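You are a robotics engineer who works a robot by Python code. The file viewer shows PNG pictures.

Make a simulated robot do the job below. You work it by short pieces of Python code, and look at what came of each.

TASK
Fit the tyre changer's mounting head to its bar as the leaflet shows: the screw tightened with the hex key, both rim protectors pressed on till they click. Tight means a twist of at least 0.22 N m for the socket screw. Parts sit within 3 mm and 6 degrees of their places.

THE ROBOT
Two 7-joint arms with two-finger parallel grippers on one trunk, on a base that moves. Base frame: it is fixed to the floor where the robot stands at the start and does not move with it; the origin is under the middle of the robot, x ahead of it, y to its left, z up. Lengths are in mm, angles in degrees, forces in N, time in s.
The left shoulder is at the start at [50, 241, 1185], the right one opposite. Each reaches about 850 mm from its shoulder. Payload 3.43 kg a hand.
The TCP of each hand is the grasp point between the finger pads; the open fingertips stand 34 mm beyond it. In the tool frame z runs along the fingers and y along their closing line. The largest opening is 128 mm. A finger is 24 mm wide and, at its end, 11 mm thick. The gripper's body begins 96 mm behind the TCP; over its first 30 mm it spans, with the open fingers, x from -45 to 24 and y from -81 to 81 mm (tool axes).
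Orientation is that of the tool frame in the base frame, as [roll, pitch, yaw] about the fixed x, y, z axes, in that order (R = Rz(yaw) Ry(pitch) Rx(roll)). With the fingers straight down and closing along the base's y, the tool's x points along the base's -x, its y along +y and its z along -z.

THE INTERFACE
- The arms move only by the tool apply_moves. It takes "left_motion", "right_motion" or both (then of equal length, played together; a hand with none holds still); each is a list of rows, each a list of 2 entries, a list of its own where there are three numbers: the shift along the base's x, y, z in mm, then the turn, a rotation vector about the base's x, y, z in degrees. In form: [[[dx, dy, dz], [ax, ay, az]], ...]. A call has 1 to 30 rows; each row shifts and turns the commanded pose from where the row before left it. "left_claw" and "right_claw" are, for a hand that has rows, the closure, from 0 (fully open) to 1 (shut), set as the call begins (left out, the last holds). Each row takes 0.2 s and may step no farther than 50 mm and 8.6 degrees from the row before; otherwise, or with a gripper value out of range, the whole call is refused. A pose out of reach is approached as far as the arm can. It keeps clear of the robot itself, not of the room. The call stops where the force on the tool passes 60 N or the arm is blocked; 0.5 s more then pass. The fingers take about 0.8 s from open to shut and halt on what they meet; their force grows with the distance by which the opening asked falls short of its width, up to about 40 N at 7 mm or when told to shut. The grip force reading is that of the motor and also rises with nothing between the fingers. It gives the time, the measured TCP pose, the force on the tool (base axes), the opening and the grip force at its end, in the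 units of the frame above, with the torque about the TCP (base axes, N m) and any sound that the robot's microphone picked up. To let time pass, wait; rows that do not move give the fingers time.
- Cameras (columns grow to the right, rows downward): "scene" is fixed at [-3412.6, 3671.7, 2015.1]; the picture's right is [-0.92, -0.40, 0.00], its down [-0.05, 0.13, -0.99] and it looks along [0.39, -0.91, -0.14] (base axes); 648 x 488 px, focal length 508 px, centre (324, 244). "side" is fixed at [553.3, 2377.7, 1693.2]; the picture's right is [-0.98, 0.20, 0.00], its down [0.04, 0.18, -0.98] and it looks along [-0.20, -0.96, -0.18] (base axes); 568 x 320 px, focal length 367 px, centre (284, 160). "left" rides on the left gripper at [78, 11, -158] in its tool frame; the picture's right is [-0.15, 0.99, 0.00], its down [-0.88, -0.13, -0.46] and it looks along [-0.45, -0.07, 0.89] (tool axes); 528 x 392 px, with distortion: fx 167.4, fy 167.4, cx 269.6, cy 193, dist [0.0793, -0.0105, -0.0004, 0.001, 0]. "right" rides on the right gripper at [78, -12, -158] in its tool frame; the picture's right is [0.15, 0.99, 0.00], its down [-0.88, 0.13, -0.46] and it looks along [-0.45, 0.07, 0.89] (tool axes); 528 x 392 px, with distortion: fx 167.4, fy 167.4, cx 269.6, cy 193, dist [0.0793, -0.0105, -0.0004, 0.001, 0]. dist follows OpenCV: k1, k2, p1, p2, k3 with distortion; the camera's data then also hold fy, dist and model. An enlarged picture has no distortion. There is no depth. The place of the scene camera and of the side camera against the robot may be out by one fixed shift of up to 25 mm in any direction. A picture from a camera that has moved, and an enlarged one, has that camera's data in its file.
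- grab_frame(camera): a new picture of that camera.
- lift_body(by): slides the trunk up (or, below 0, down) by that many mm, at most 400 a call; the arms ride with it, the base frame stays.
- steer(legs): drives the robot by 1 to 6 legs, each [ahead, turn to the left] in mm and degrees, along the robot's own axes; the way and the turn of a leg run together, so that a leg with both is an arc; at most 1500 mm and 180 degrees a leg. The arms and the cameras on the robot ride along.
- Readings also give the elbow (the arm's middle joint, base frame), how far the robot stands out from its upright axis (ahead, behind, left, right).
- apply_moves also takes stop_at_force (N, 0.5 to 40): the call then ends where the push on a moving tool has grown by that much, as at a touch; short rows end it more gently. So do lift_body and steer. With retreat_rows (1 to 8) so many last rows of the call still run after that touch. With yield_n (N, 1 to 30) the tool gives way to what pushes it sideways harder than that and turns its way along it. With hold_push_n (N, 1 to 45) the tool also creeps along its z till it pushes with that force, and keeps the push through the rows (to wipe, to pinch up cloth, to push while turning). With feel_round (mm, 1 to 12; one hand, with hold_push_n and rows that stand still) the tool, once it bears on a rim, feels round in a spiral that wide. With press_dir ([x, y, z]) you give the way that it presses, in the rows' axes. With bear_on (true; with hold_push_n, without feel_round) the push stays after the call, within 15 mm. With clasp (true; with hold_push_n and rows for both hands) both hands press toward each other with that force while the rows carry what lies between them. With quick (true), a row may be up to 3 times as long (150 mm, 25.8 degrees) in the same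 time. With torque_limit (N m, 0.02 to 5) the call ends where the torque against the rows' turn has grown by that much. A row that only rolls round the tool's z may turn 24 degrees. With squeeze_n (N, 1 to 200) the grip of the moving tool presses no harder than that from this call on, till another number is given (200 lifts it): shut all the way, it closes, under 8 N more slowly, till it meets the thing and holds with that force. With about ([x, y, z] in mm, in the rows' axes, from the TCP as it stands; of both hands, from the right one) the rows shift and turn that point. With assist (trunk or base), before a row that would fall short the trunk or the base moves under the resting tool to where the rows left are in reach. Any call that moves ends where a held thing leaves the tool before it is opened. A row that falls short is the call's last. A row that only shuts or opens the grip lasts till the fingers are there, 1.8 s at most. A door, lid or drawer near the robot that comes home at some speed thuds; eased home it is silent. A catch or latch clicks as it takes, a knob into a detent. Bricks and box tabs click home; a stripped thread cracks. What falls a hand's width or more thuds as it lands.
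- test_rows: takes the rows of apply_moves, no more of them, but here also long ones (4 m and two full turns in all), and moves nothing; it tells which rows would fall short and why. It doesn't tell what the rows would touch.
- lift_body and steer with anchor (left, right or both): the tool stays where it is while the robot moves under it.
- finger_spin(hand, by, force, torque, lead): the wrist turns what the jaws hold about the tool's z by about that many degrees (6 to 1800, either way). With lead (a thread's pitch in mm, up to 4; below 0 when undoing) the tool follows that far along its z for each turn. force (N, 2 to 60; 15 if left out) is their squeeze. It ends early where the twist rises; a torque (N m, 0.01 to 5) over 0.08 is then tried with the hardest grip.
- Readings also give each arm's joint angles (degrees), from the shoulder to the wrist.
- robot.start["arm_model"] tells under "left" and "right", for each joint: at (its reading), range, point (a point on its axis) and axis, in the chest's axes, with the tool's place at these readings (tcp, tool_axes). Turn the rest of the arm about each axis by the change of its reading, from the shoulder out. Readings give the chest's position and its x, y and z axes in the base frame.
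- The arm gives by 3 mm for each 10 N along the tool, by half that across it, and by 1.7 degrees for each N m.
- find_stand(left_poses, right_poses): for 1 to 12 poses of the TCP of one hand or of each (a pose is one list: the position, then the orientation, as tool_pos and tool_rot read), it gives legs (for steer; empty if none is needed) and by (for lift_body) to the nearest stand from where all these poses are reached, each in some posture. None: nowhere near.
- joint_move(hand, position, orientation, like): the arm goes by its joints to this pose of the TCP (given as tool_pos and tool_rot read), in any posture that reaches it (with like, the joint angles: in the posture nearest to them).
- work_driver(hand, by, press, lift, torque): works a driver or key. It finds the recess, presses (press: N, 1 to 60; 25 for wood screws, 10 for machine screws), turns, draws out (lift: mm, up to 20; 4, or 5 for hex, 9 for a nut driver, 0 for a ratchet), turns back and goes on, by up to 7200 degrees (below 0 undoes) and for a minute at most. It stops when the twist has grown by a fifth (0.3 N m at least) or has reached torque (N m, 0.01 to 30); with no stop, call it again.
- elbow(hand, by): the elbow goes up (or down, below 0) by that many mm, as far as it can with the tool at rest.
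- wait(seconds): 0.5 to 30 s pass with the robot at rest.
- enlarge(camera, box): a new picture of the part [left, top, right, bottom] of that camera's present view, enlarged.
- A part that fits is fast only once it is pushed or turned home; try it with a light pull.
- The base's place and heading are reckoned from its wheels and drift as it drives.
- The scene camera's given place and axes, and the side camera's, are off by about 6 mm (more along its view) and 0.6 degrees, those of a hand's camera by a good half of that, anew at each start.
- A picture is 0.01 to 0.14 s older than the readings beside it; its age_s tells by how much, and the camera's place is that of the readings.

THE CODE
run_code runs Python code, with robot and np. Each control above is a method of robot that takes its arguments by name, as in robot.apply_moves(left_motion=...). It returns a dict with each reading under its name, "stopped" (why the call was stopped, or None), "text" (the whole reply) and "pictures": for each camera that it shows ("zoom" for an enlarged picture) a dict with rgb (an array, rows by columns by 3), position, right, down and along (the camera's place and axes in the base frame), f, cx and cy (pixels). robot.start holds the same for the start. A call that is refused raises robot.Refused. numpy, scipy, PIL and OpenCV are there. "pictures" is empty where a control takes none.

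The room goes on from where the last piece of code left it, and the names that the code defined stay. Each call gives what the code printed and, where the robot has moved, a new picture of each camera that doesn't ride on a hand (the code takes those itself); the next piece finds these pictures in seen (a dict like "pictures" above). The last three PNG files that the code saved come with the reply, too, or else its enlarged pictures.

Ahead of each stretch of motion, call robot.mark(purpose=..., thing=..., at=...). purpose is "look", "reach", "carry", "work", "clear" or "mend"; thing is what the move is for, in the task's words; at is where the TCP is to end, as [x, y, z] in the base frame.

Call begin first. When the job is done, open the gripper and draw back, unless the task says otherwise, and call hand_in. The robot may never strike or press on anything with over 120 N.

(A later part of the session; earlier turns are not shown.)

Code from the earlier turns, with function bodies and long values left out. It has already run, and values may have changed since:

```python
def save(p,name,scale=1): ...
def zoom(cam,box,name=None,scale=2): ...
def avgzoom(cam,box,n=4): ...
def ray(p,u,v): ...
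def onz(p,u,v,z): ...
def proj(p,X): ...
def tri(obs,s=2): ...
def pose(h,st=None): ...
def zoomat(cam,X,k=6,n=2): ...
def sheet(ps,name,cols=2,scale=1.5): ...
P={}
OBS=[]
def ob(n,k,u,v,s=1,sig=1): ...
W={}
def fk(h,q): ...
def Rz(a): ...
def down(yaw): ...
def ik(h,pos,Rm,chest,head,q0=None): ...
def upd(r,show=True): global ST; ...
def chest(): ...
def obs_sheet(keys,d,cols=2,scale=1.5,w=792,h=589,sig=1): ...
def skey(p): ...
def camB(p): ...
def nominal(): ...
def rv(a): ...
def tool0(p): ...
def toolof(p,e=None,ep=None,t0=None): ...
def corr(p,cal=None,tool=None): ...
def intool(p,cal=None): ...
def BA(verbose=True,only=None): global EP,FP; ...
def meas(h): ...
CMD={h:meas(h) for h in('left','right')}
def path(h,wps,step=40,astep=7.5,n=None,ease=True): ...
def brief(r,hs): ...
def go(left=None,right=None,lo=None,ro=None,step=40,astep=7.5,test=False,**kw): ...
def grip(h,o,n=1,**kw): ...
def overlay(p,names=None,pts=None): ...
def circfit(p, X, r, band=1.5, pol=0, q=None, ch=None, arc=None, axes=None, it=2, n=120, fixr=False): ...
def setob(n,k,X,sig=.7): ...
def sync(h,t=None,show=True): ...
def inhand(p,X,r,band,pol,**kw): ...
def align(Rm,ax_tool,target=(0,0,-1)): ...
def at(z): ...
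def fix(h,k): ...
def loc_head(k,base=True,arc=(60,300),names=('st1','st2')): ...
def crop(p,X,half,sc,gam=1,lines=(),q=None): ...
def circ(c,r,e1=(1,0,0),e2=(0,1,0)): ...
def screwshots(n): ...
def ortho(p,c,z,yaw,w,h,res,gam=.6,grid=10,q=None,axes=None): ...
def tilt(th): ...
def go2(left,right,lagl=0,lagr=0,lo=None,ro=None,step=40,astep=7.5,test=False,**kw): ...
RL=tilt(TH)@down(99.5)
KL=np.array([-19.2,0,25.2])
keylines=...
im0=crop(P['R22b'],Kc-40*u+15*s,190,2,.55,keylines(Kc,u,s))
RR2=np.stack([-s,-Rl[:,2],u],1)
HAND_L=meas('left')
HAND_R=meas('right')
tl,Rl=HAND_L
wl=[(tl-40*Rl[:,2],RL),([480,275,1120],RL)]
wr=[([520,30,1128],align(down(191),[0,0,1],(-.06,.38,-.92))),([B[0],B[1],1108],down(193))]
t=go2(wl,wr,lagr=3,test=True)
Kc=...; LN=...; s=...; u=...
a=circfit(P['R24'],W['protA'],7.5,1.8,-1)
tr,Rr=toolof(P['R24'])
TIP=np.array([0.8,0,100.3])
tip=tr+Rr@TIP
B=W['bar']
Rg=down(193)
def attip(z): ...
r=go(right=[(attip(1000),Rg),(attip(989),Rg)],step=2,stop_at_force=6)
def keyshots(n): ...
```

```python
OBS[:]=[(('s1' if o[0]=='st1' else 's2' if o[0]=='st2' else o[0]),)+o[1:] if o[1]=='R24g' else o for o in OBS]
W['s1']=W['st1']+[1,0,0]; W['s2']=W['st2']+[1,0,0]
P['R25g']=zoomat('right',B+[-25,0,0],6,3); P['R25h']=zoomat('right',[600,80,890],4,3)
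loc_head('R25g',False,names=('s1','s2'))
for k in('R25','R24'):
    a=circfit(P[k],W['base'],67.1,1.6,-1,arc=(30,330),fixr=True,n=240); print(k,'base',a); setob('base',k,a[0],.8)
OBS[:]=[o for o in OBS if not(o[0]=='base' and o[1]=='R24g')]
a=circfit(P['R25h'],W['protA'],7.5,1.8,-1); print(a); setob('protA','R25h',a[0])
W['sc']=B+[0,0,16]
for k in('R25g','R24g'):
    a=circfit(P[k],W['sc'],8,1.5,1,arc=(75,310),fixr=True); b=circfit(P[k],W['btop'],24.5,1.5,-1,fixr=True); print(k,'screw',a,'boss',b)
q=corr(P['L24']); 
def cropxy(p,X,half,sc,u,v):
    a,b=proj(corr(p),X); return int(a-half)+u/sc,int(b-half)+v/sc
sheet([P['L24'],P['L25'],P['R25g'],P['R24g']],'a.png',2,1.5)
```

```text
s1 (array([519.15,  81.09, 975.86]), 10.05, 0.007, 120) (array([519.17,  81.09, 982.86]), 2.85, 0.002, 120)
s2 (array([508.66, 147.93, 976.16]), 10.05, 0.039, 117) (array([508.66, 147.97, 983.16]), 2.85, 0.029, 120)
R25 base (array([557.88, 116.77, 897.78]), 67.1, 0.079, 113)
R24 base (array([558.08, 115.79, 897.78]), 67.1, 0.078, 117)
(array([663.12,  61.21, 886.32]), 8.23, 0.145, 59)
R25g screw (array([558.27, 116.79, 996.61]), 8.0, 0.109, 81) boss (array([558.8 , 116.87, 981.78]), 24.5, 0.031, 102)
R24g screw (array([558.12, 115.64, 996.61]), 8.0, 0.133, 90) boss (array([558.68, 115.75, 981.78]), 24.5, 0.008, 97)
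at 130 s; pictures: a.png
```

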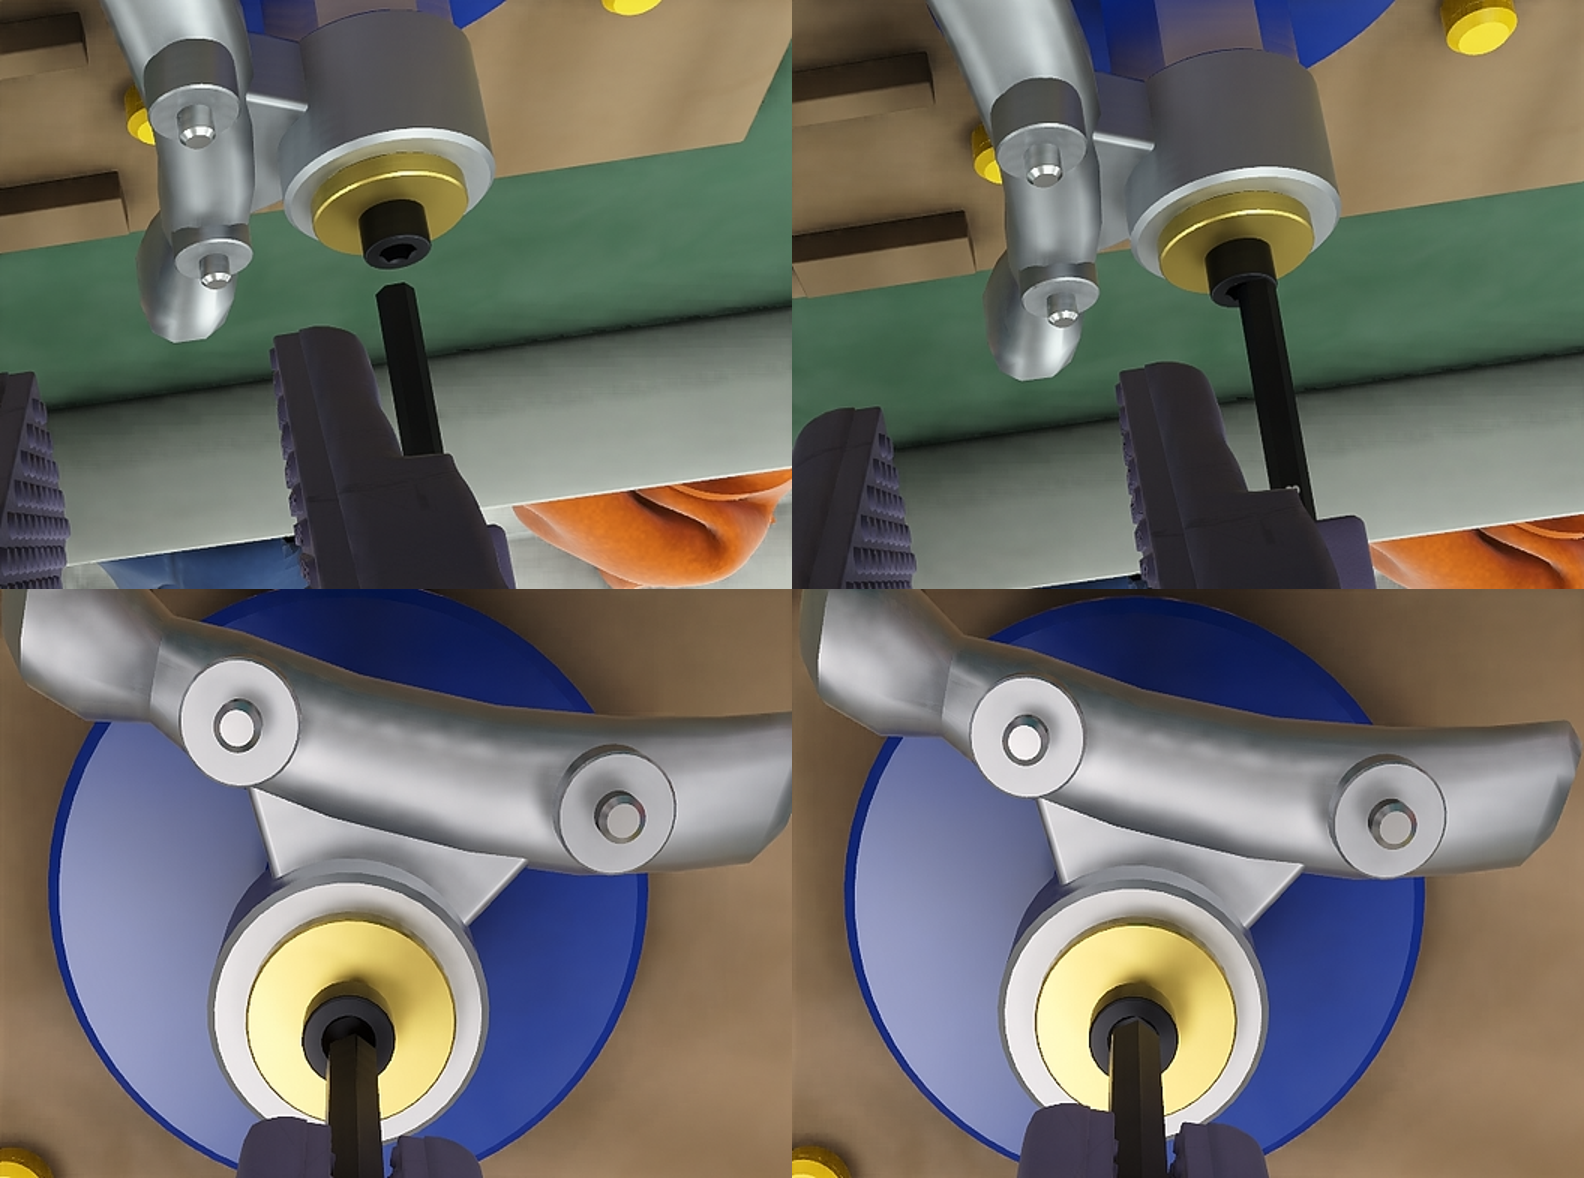

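```python
robot.mark(purpose='mend',thing='hex key',at=[559,116.3,1098.5])
c=CMD['right'][0]
r=go(right=[(c+[-.6,-.3,1.6],None),(c+[-3.1,-1.65,1.6],None)],step=2)
def keyoff(n):
    k='R%dg'%n; P[k]=zoomat('right',B+[-25,0,0],6,3); tr,Rr=toolof(P[k]); tip=tr+Rr@TIP
    b=circfit(P[k],W['btop'],24.5,2.2,-1,fixr=True); a=circfit(P[k],b[0]+[-.5,-.1,14.8],8,1,1,arc=(75,310),fixr=True)
    print('tip',tip,'screw',a,'boss',b,'off',tip-a[0]); return tip-a[0]
off=keyoff(26); keyshots(26)
```

```text
right pos [558.9, 115.8, 1099.0] rot [180.0, 0.1, -166.8] F [-0.6, -0.9, -0.5] T [0.0, 0.01, 0.04] open 7.7 grip 40.1 q [108.8, 6.1, -88.5, 72.1, -73.3, 98.8, -114.2]
clock: 131.4 | right joints allow a turn about the tool's z of: [310.0, -60.0] | chest position: [95.4, 11.6, 1181.3] | stops so far: 1
tip [558.23 116.64 998.42] screw (array([558.96, 116.45, 996.58]), 8.0, 0.129, 69) boss (array([559.49, 116.52, 981.78]), 24.5, 0.034, 93) off [-0.73  0.19  1.84]
tip [558.23 116.64 998.42]
at 131 s; pictures: scene, side, a.png
```

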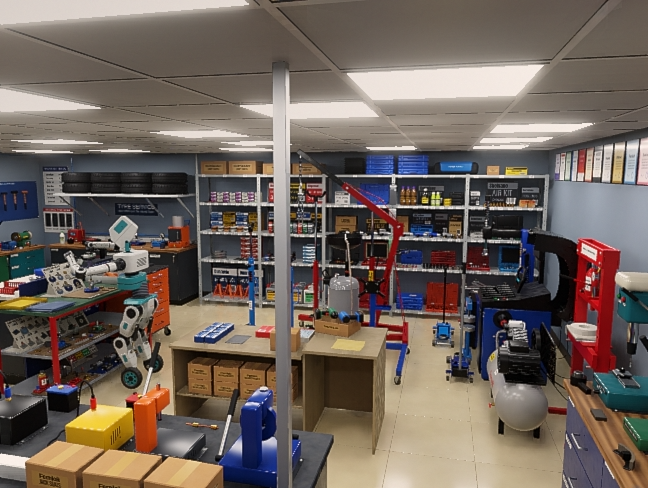

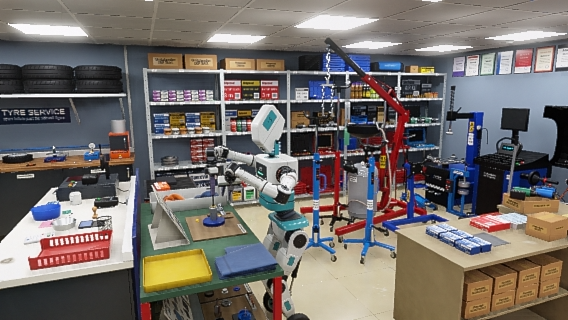

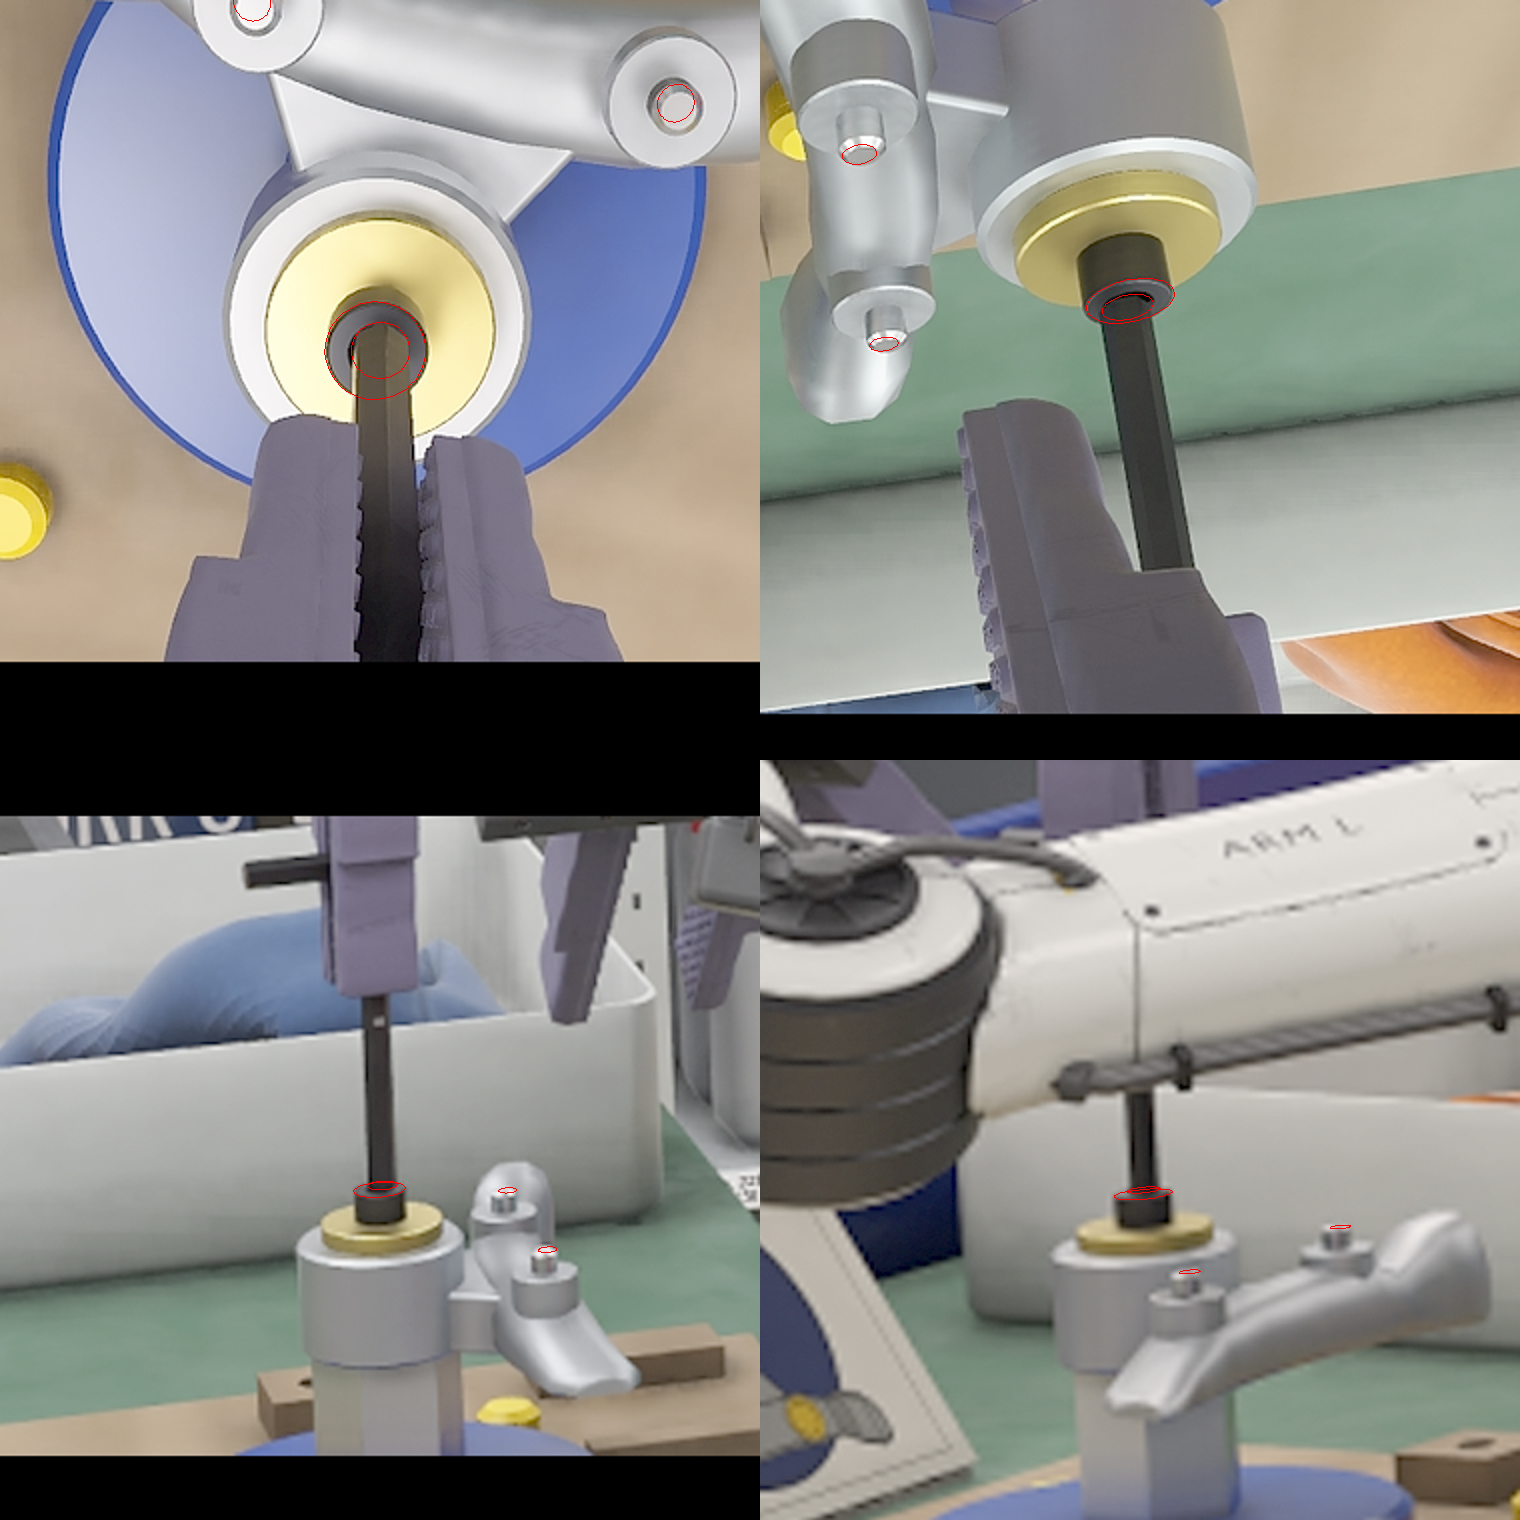

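```python
robot.mark(purpose='work',thing='socket screw',at=[559.5,116.3,1091])
c=CMD['right'][0]
r=go(right=[(c+[.5,-.25,-1],None),(c+[.5,-.25,-10],None)],step=1.5,stop_at_force=8)
off=keyoff(27); keyshots(27)
```

```text
right pos [559.4, 116.4, 1097.1] rot [180.0, 0.1, -166.8] F [-0.3, -0.9, -0.6] T [0.04, 0.0, 0.0] open 7.7 grip 39.5 q [108.6, 6.3, -88.5, 72.2, -73.5, 98.7, -114.3]
clock: 133.3 | right joints allow a turn about the tool's z of: [310.0, -60.0] | chest position: [95.4, 11.7, 1181.2] | stops so far: 1 | stopped in row 7 (right hand): the force on the tool changed by as much as was asked; the commanded pose now lies on the row's line, as far along as the tool got
tip [559.26 116.51 997.33] screw (array([559.22, 117.29, 996.58]), 8.0, 0.141, 76) boss (array([559.72, 117.33, 981.78]), 24.5, 0.006, 93) off [ 0.04 -0.77  0.74]
tip [559.26 116.51 997.33]
at 133 s; pictures: scene, side, a.png
```

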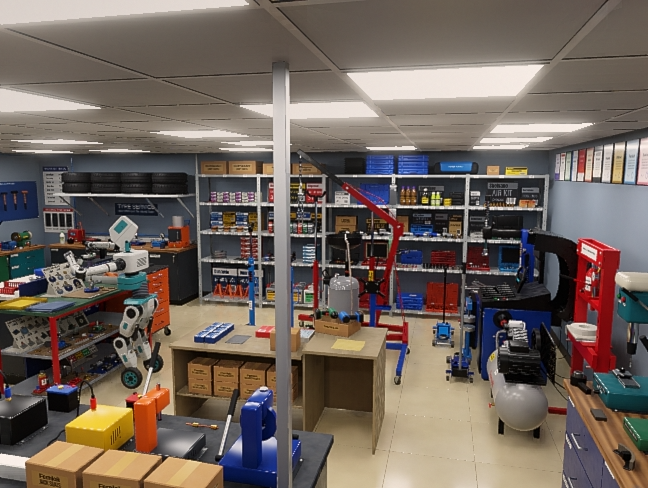

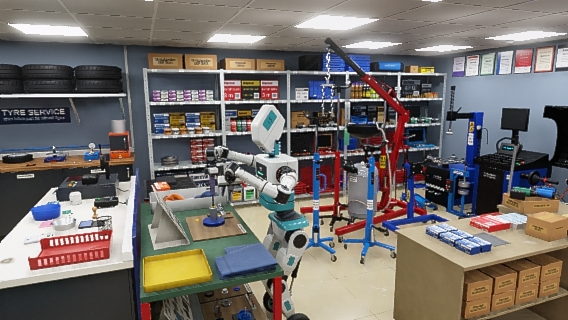

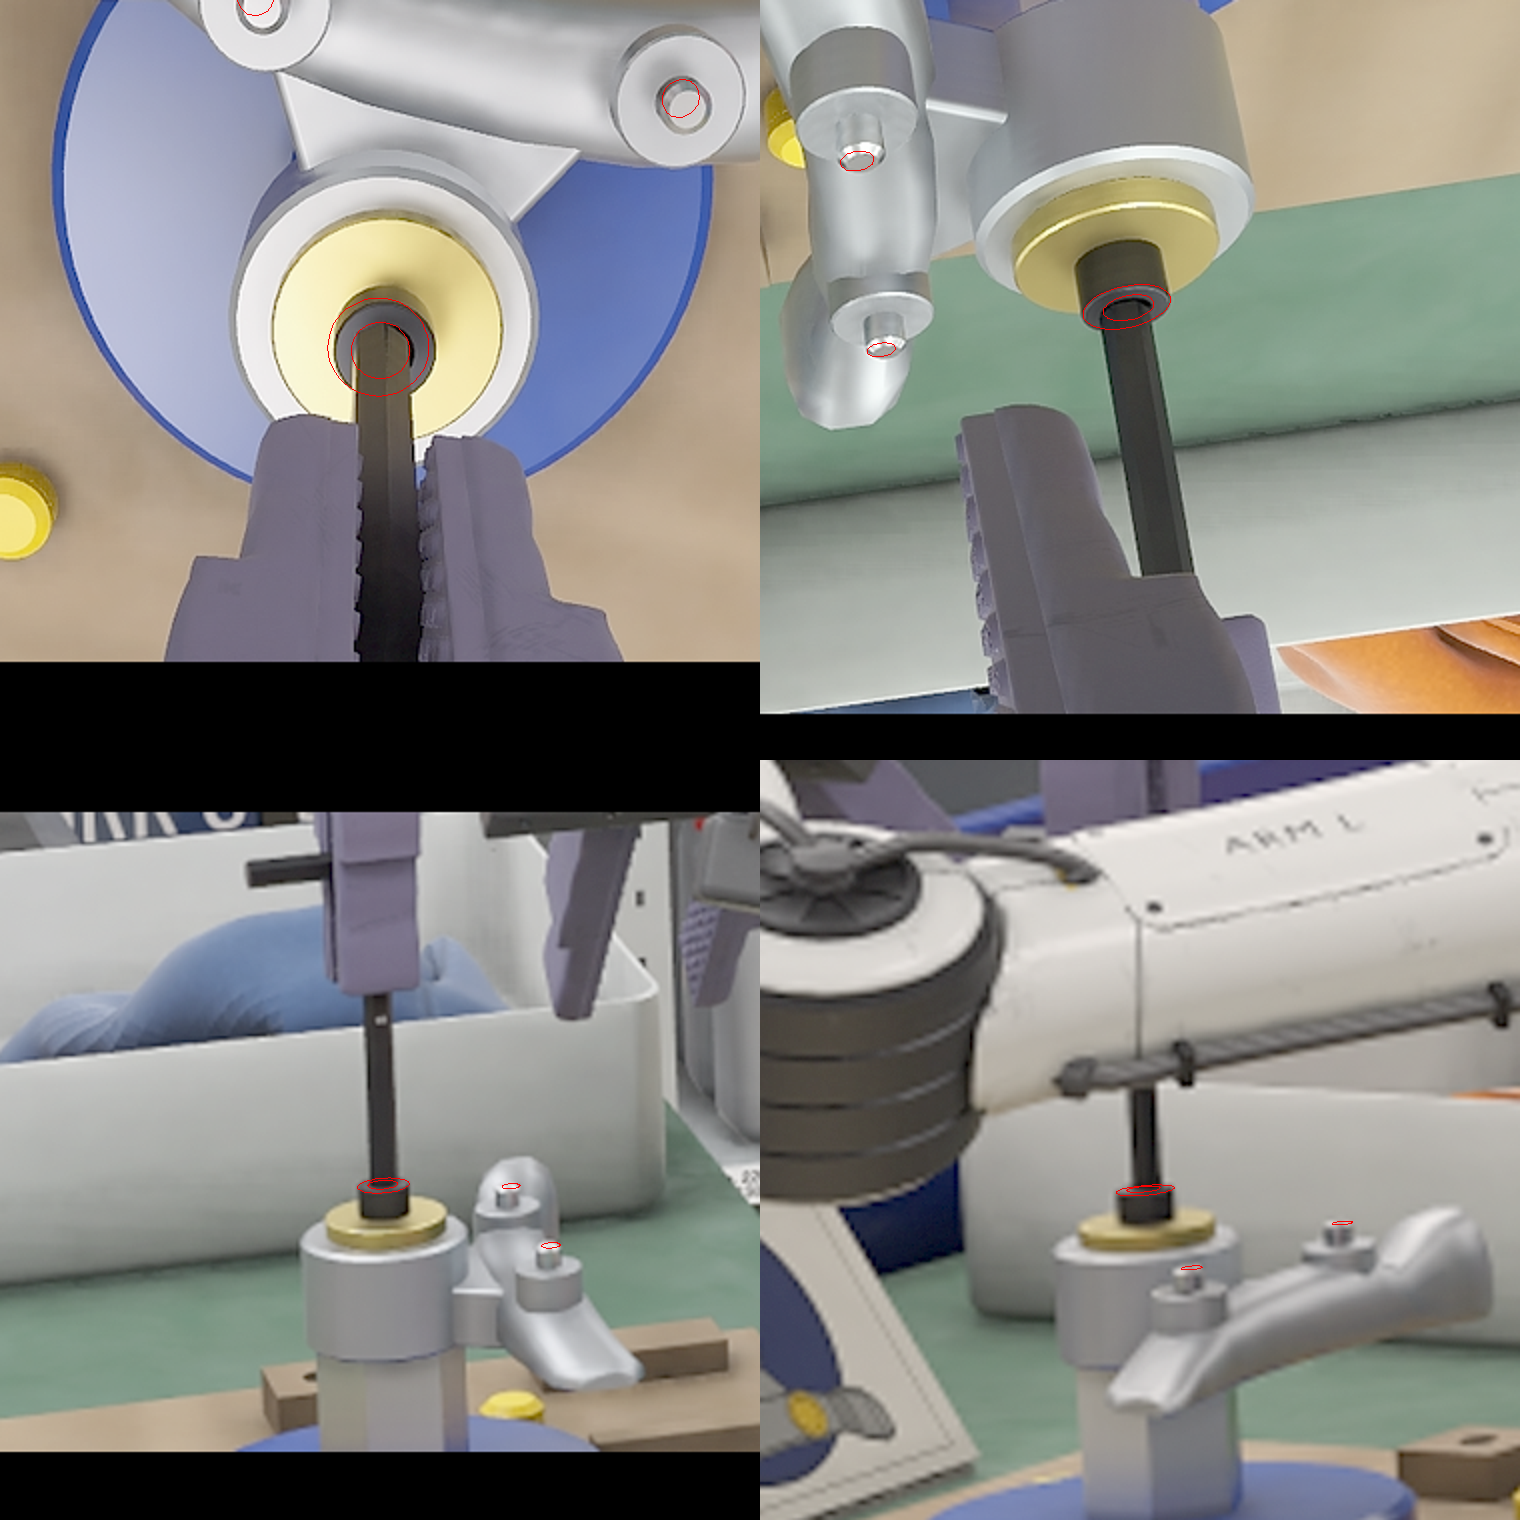

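```python
c=CMD['right'][0]
r=go(right=[(c+[0.1,.5,3.6],None)],step=4)
r=upd(robot.work_driver(hand='right',by=360,press=10,lift=5,torque=0.35),False); brief(r,['right'])
CMD['right']=meas('right'); keyshots(28)
```

```text
right pos [558.2, 114.9, 1100.2] rot [180.0, 0.0, -166.8] F [-0.5, 0.1, -0.6] T [0.0, 0.02, 0.02] open 7.7 grip 40.3 q [108.9, 6.2, -88.4, 71.9, -73.3, 99.1, -114.4]
clock: 133.7 | right joints allow a turn about the tool's z of: [310.0, -60.0] | chest position: [95.4, 11.7, 1181.3] | stops so far: 1
right pos [557.2, 115.7, 1092.0] rot [179.3, 1.6, 173.6] F [-1.1, 1.1, 0.5] T [0.01, -0.01, -0.01] open 7.7 grip 40.0 q [108.8, 7.4, -89.4, 75.2, -74.2, 96.7, -93.2]
clock: 149.3 | chest position: [95.4, 11.6, 1181.2] | stops so far: 1 | turned: 5.0 | stopped: the grip bears no more twist
tip [559.77 116.14 991.82]
at 149 s; pictures: scene, side, a.png
```

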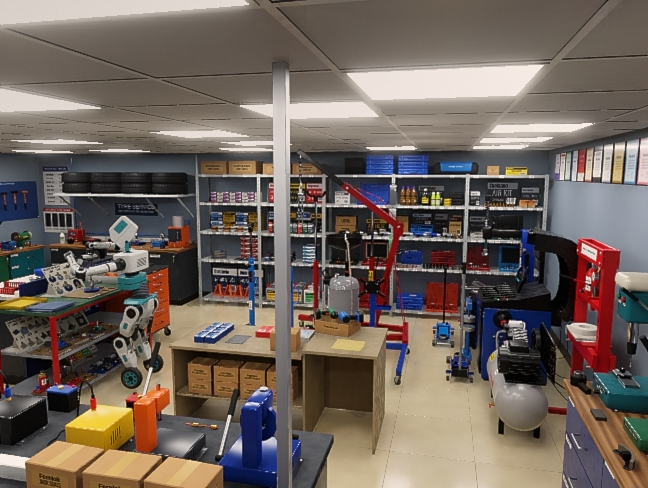

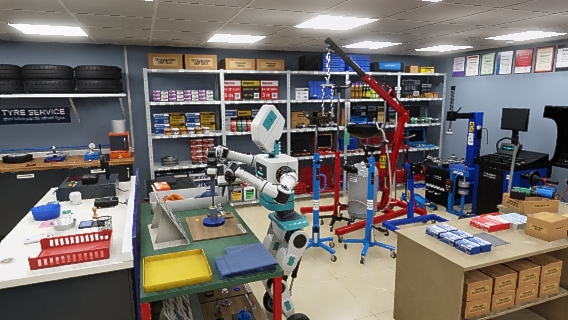

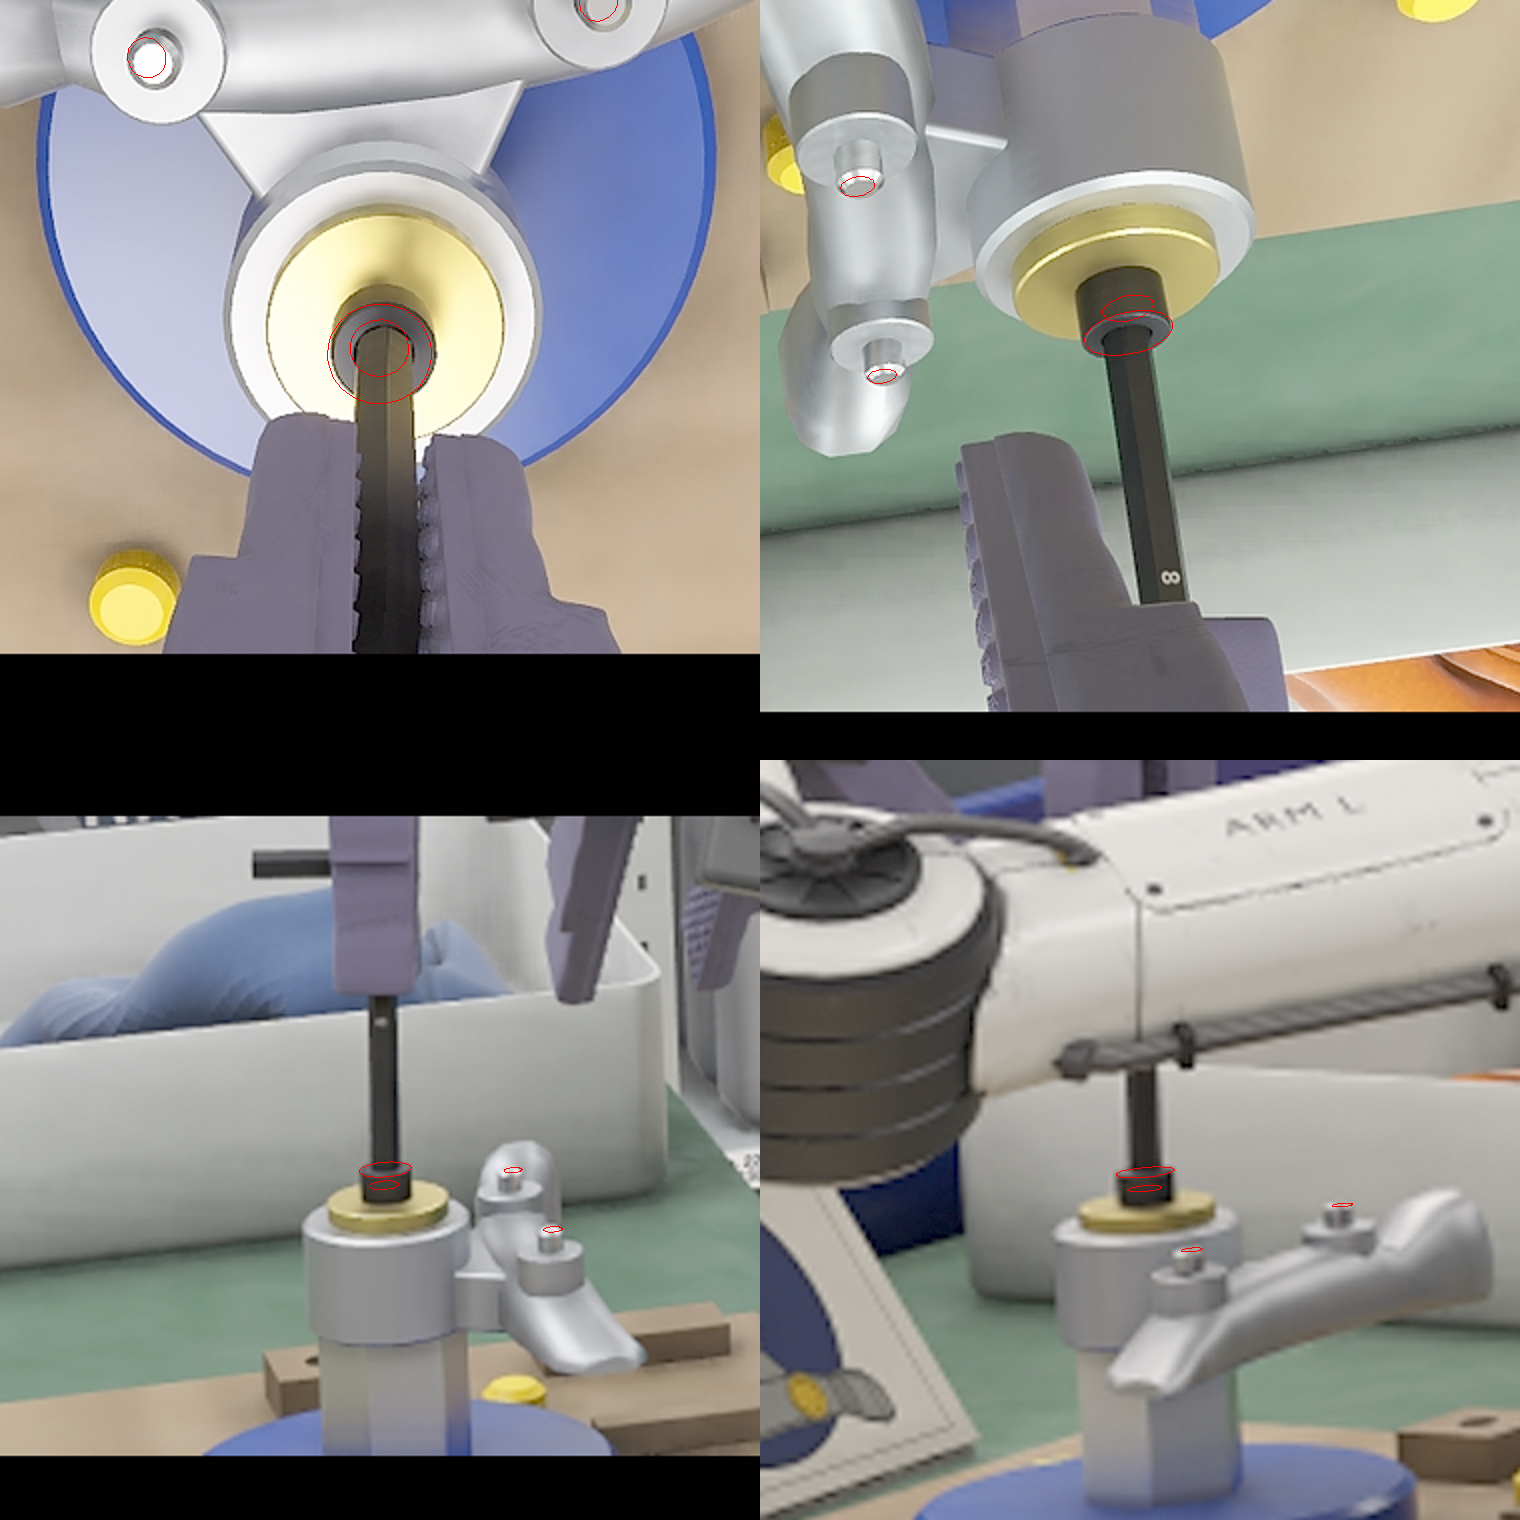

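```python
print(r['text'][-300:])
tr,Rr=meas('right'); ax=Rr[:,2]; tot=0; tw=0
while tot<30:
    d=4 if tw<0.1 else 2
    r=upd(robot.apply_moves(right_motion=[[[0,0,-0.8 if tot==0 else 0],list(map(float,ax*d))]]),False); tot+=d
    tw=-float(np.array(r['right_torque'])@ax)
    print(tot,round(tw,3),r['right_torque'],r['right_contact_force'],r['right_opening'],r['right_tool_rot'],r['stopped'],[l for l in r['text'].split('\n') if 'sound' in l or 'heard' in l])
    if tw>=0.29 or r['right_opening']>8.7 or r['stopped']: break
r=upd(robot.wait(seconds=0.5),False); brief(r,['right'])
keyshots(29)
```

```text
(down, up): [-354.0, 47.0]
robot x, y, heading: [91.6, 6.2, 11.7]
stands out: [519.0, 280.0, 577.0, 319.0]
chest position: [95.4, 11.6, 1181.2]
chest axes: [[0.9799, 0.1997, 0.0001], [-0.1997, 0.9799, 0.0001], [-0.0001, -0.0001, 1.0]]
stops so far: 1
turned: 5.0
stopped: the grip bears no more twist
4 0.374 [-0.14, -0.01, 0.37] [0.9, 1.4, 2.2] 7.8 [179.5, 1.5, 169.9] None []
right pos [557.4, 116.0, 1092.0] rot [179.5, 1.5, 169.8] F [0.7, 0.9, 2.9] T [-0.13, 0.04, 0.35] open 7.7 grip 40.1 q [109.0, 7.1, -89.7, 74.9, -74.0, 96.8, -89.6]
clock: 150.3 | chest position: [95.4, 11.8, 1181.3] | stops so far: 1
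tip [559.83 116.22 991.58]
at 150 s; pictures: scene, side, a.png
```

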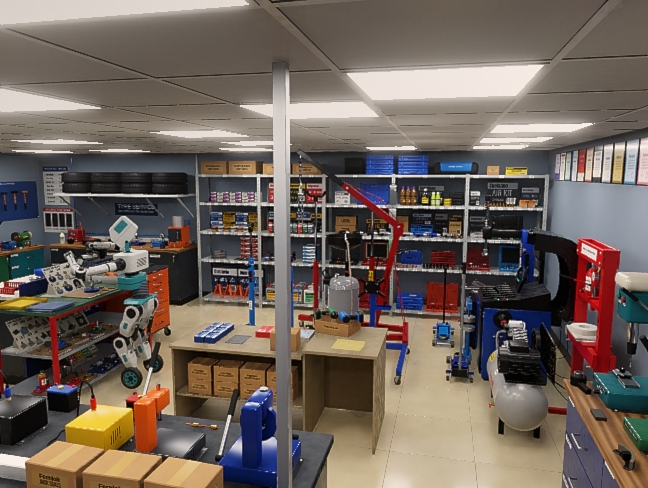

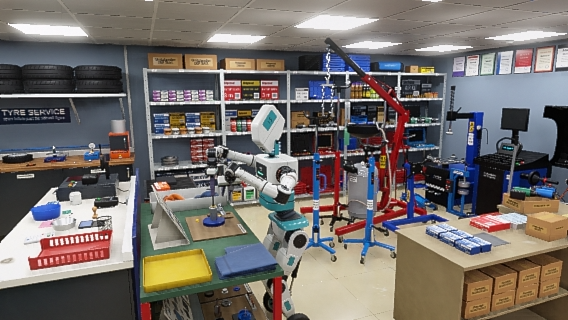

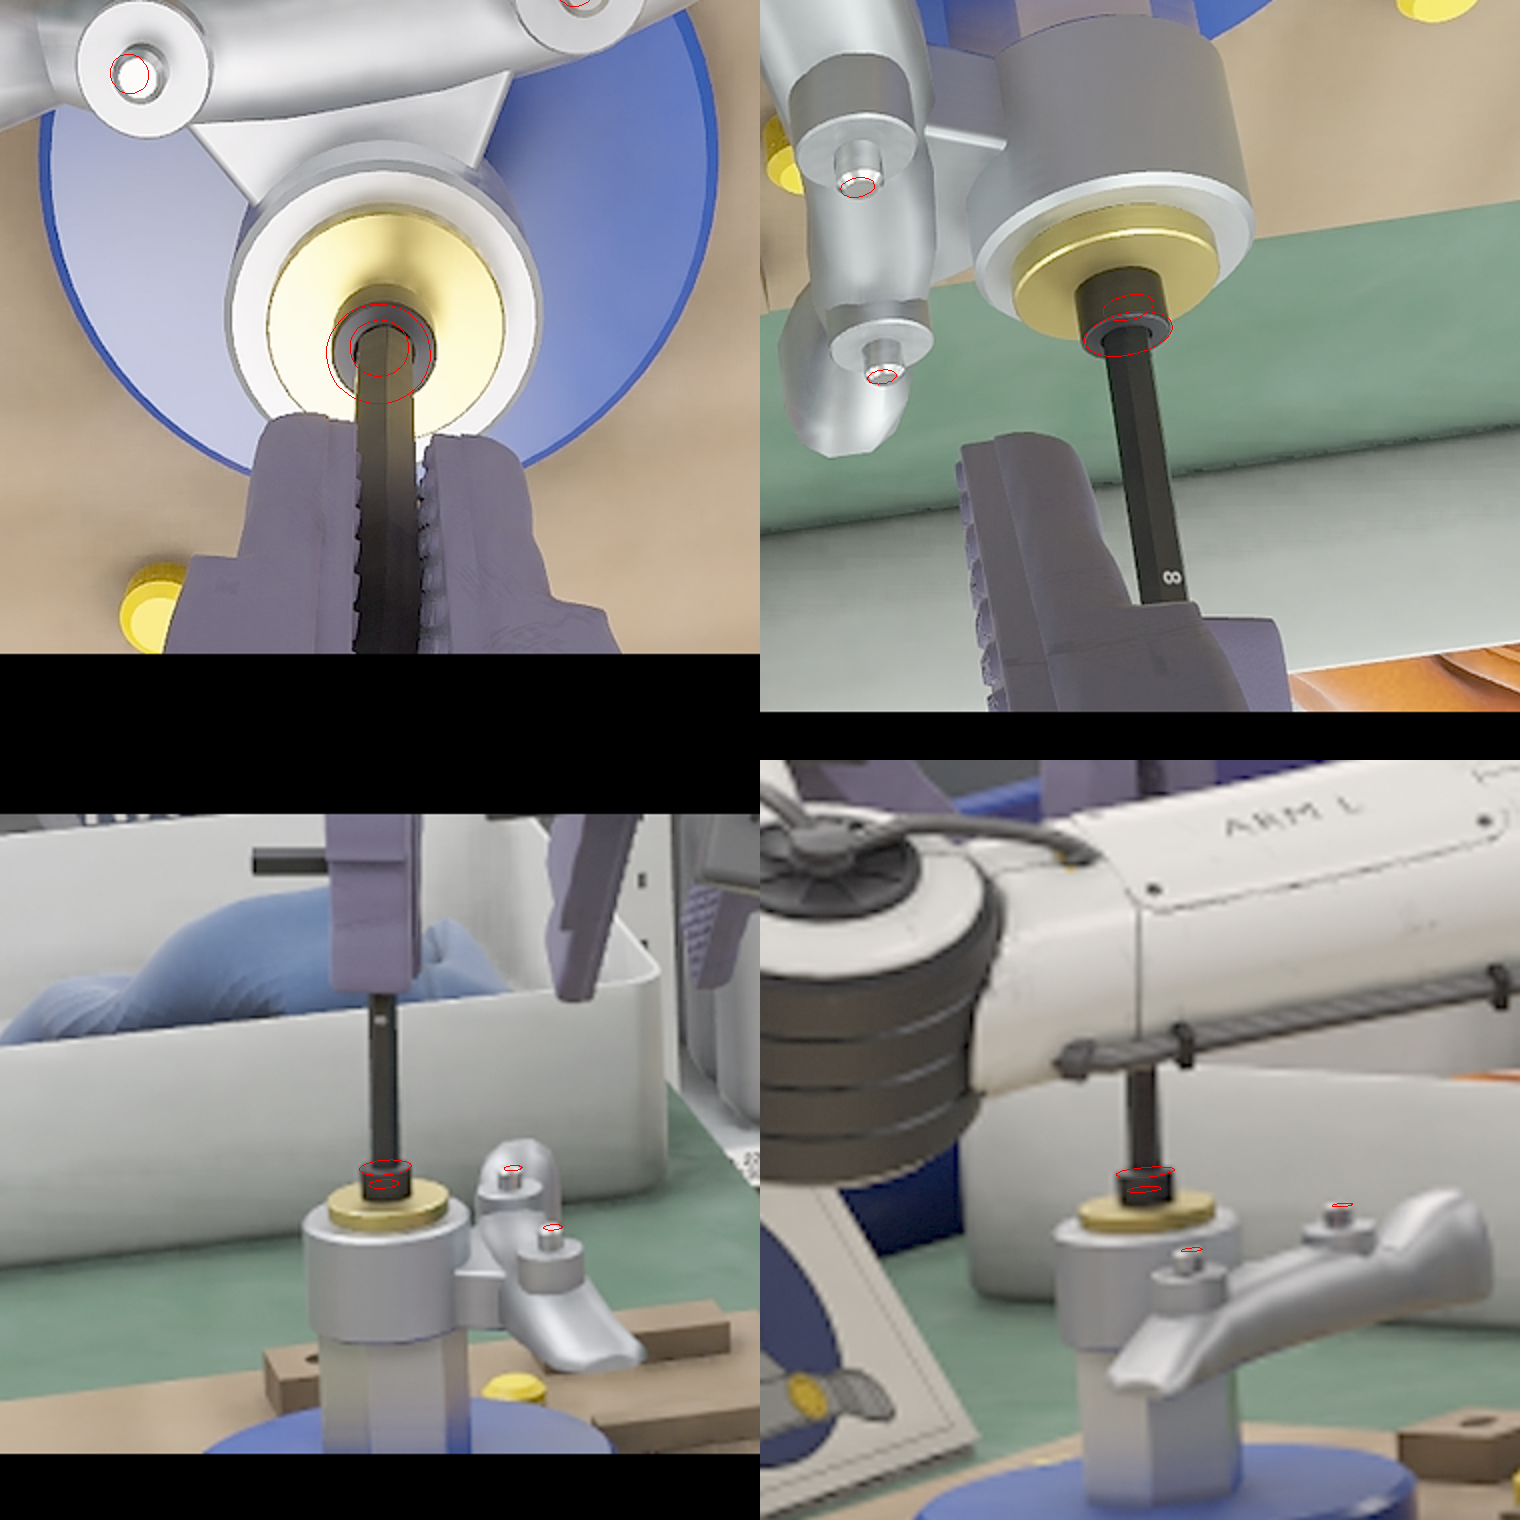

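```python
r=upd(robot.wait(seconds=1.0),False); print(r['right_torque'])
assert r['right_torque'][2]>0.27
tr,Rr=meas('right'); ax=Rr[:,2]; CMD['right']=(tr-[0,0,.7],Rr); R1=rv(-3.5*ax)@Rr
robot.mark(purpose='carry',thing='hex key',at=list(HAND_R[0]))
r=go(right=[(tr,R1),(tr-10*ax,R1)],step=4,astep=4)
assert np.linalg.norm(r['right_contact_force'])<4
CMD['left']=meas('left'); tl,Rl=HAND_L
wr=[(CMD['right'][0]+[0,0,15],None),([520,30,1130],align(down(185),[0,0,1],(-.06,.38,-.92))),HAND_R]
wl=[(tl-40*Rl[:,2],Rl)]
t=go2(wl,wr,lagl=4,test=True)
if 'every row' in t:
    r=go2(wl,wr,lagl=4)
    tr,Rr=meas('right'); tl,Rl=meas('left'); KR=np.array([.7,0,45.6]); Kc=tr+Rr@KR; u=Rr[:,2]; s=-Rr[:,0]; LN=keylines(Kc,u,s)
    print('key in left',Rl.T@(Kc-tl),Rl.T@u*100,Rl.T@s*100)
    P['R30']=zoomat('right',Kc-10*u+10*s,4,3); P['L30']=zoomat('left',Kc+15*u,4,3); P['S30']=zoomat('side',B+[-20,0,0],12,3); P['C30']=zoomat('scene',Kc+30*u,20,3)
    sheet([crop(P['R30'],Kc-10*u+10*s,190,2,.55,LN),crop(P['L30'],Kc+15*u,190,2,.55,LN),crop(P['S30'],B+[-20,0,0],190,2,.7),crop(P['C30'],Kc+30*u,190,2,.55,LN)],'a.png',2,1)
```

```text
[-0.16, 0.05, 0.34]
right pos [557.6, 115.2, 1101.1] rot [179.4, 1.6, 172.9] F [1.5, 0.6, 0.1] T [-0.03, -0.03, -0.01] open 7.8 grip 39.7 q [109.6, 6.8, -88.9, 74.0, -73.7, 97.9, -93.1]
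clock: 152.7 | right joints allow a turn about the tool's z of: [290.0, -80.0] | chest position: [95.5, 11.7, 1181.3] | stops so far: 1
12 tcp gap [178. 181. 191. 205. 207. 192. 175. 156. 138. 120. 102.  92.]
every row is in reach
left pos [465.5, 44.4, 1108.0] rot [179.9, 44.9, 99.7] F [-0.2, -0.4, -0.3] T [0.04, 0.0, -0.01] open 29.7 grip 0.1 q [83.7, 33.9, -64.8, 116.4, 102.3, -67.4, -9.6]
right pos [481.6, -49.5, 1103.1] rot [134.2, -0.3, -170.6] F [-1.4, 0.5, 0.1] T [0.0, 0.0, -0.03] open 7.7 grip 40.4 q [86.1, 69.4, -68.0, 122.3, -55.5, 67.9, -125.1]
clock: 155.5 | left joints allow a turn about the tool's z of: [160.0, -220.0] | right joints allow a turn about the tool's z of: [310.0, -50.0] | chest position: [95.4, 11.6, 1180.9] | stops so far: 1
key in left [-18.27  -0.03  68.29] [99.99 -0.03 -1.21] [  0.04 100.     0.94]
at 156 s; pictures: scene, side, a.png
```

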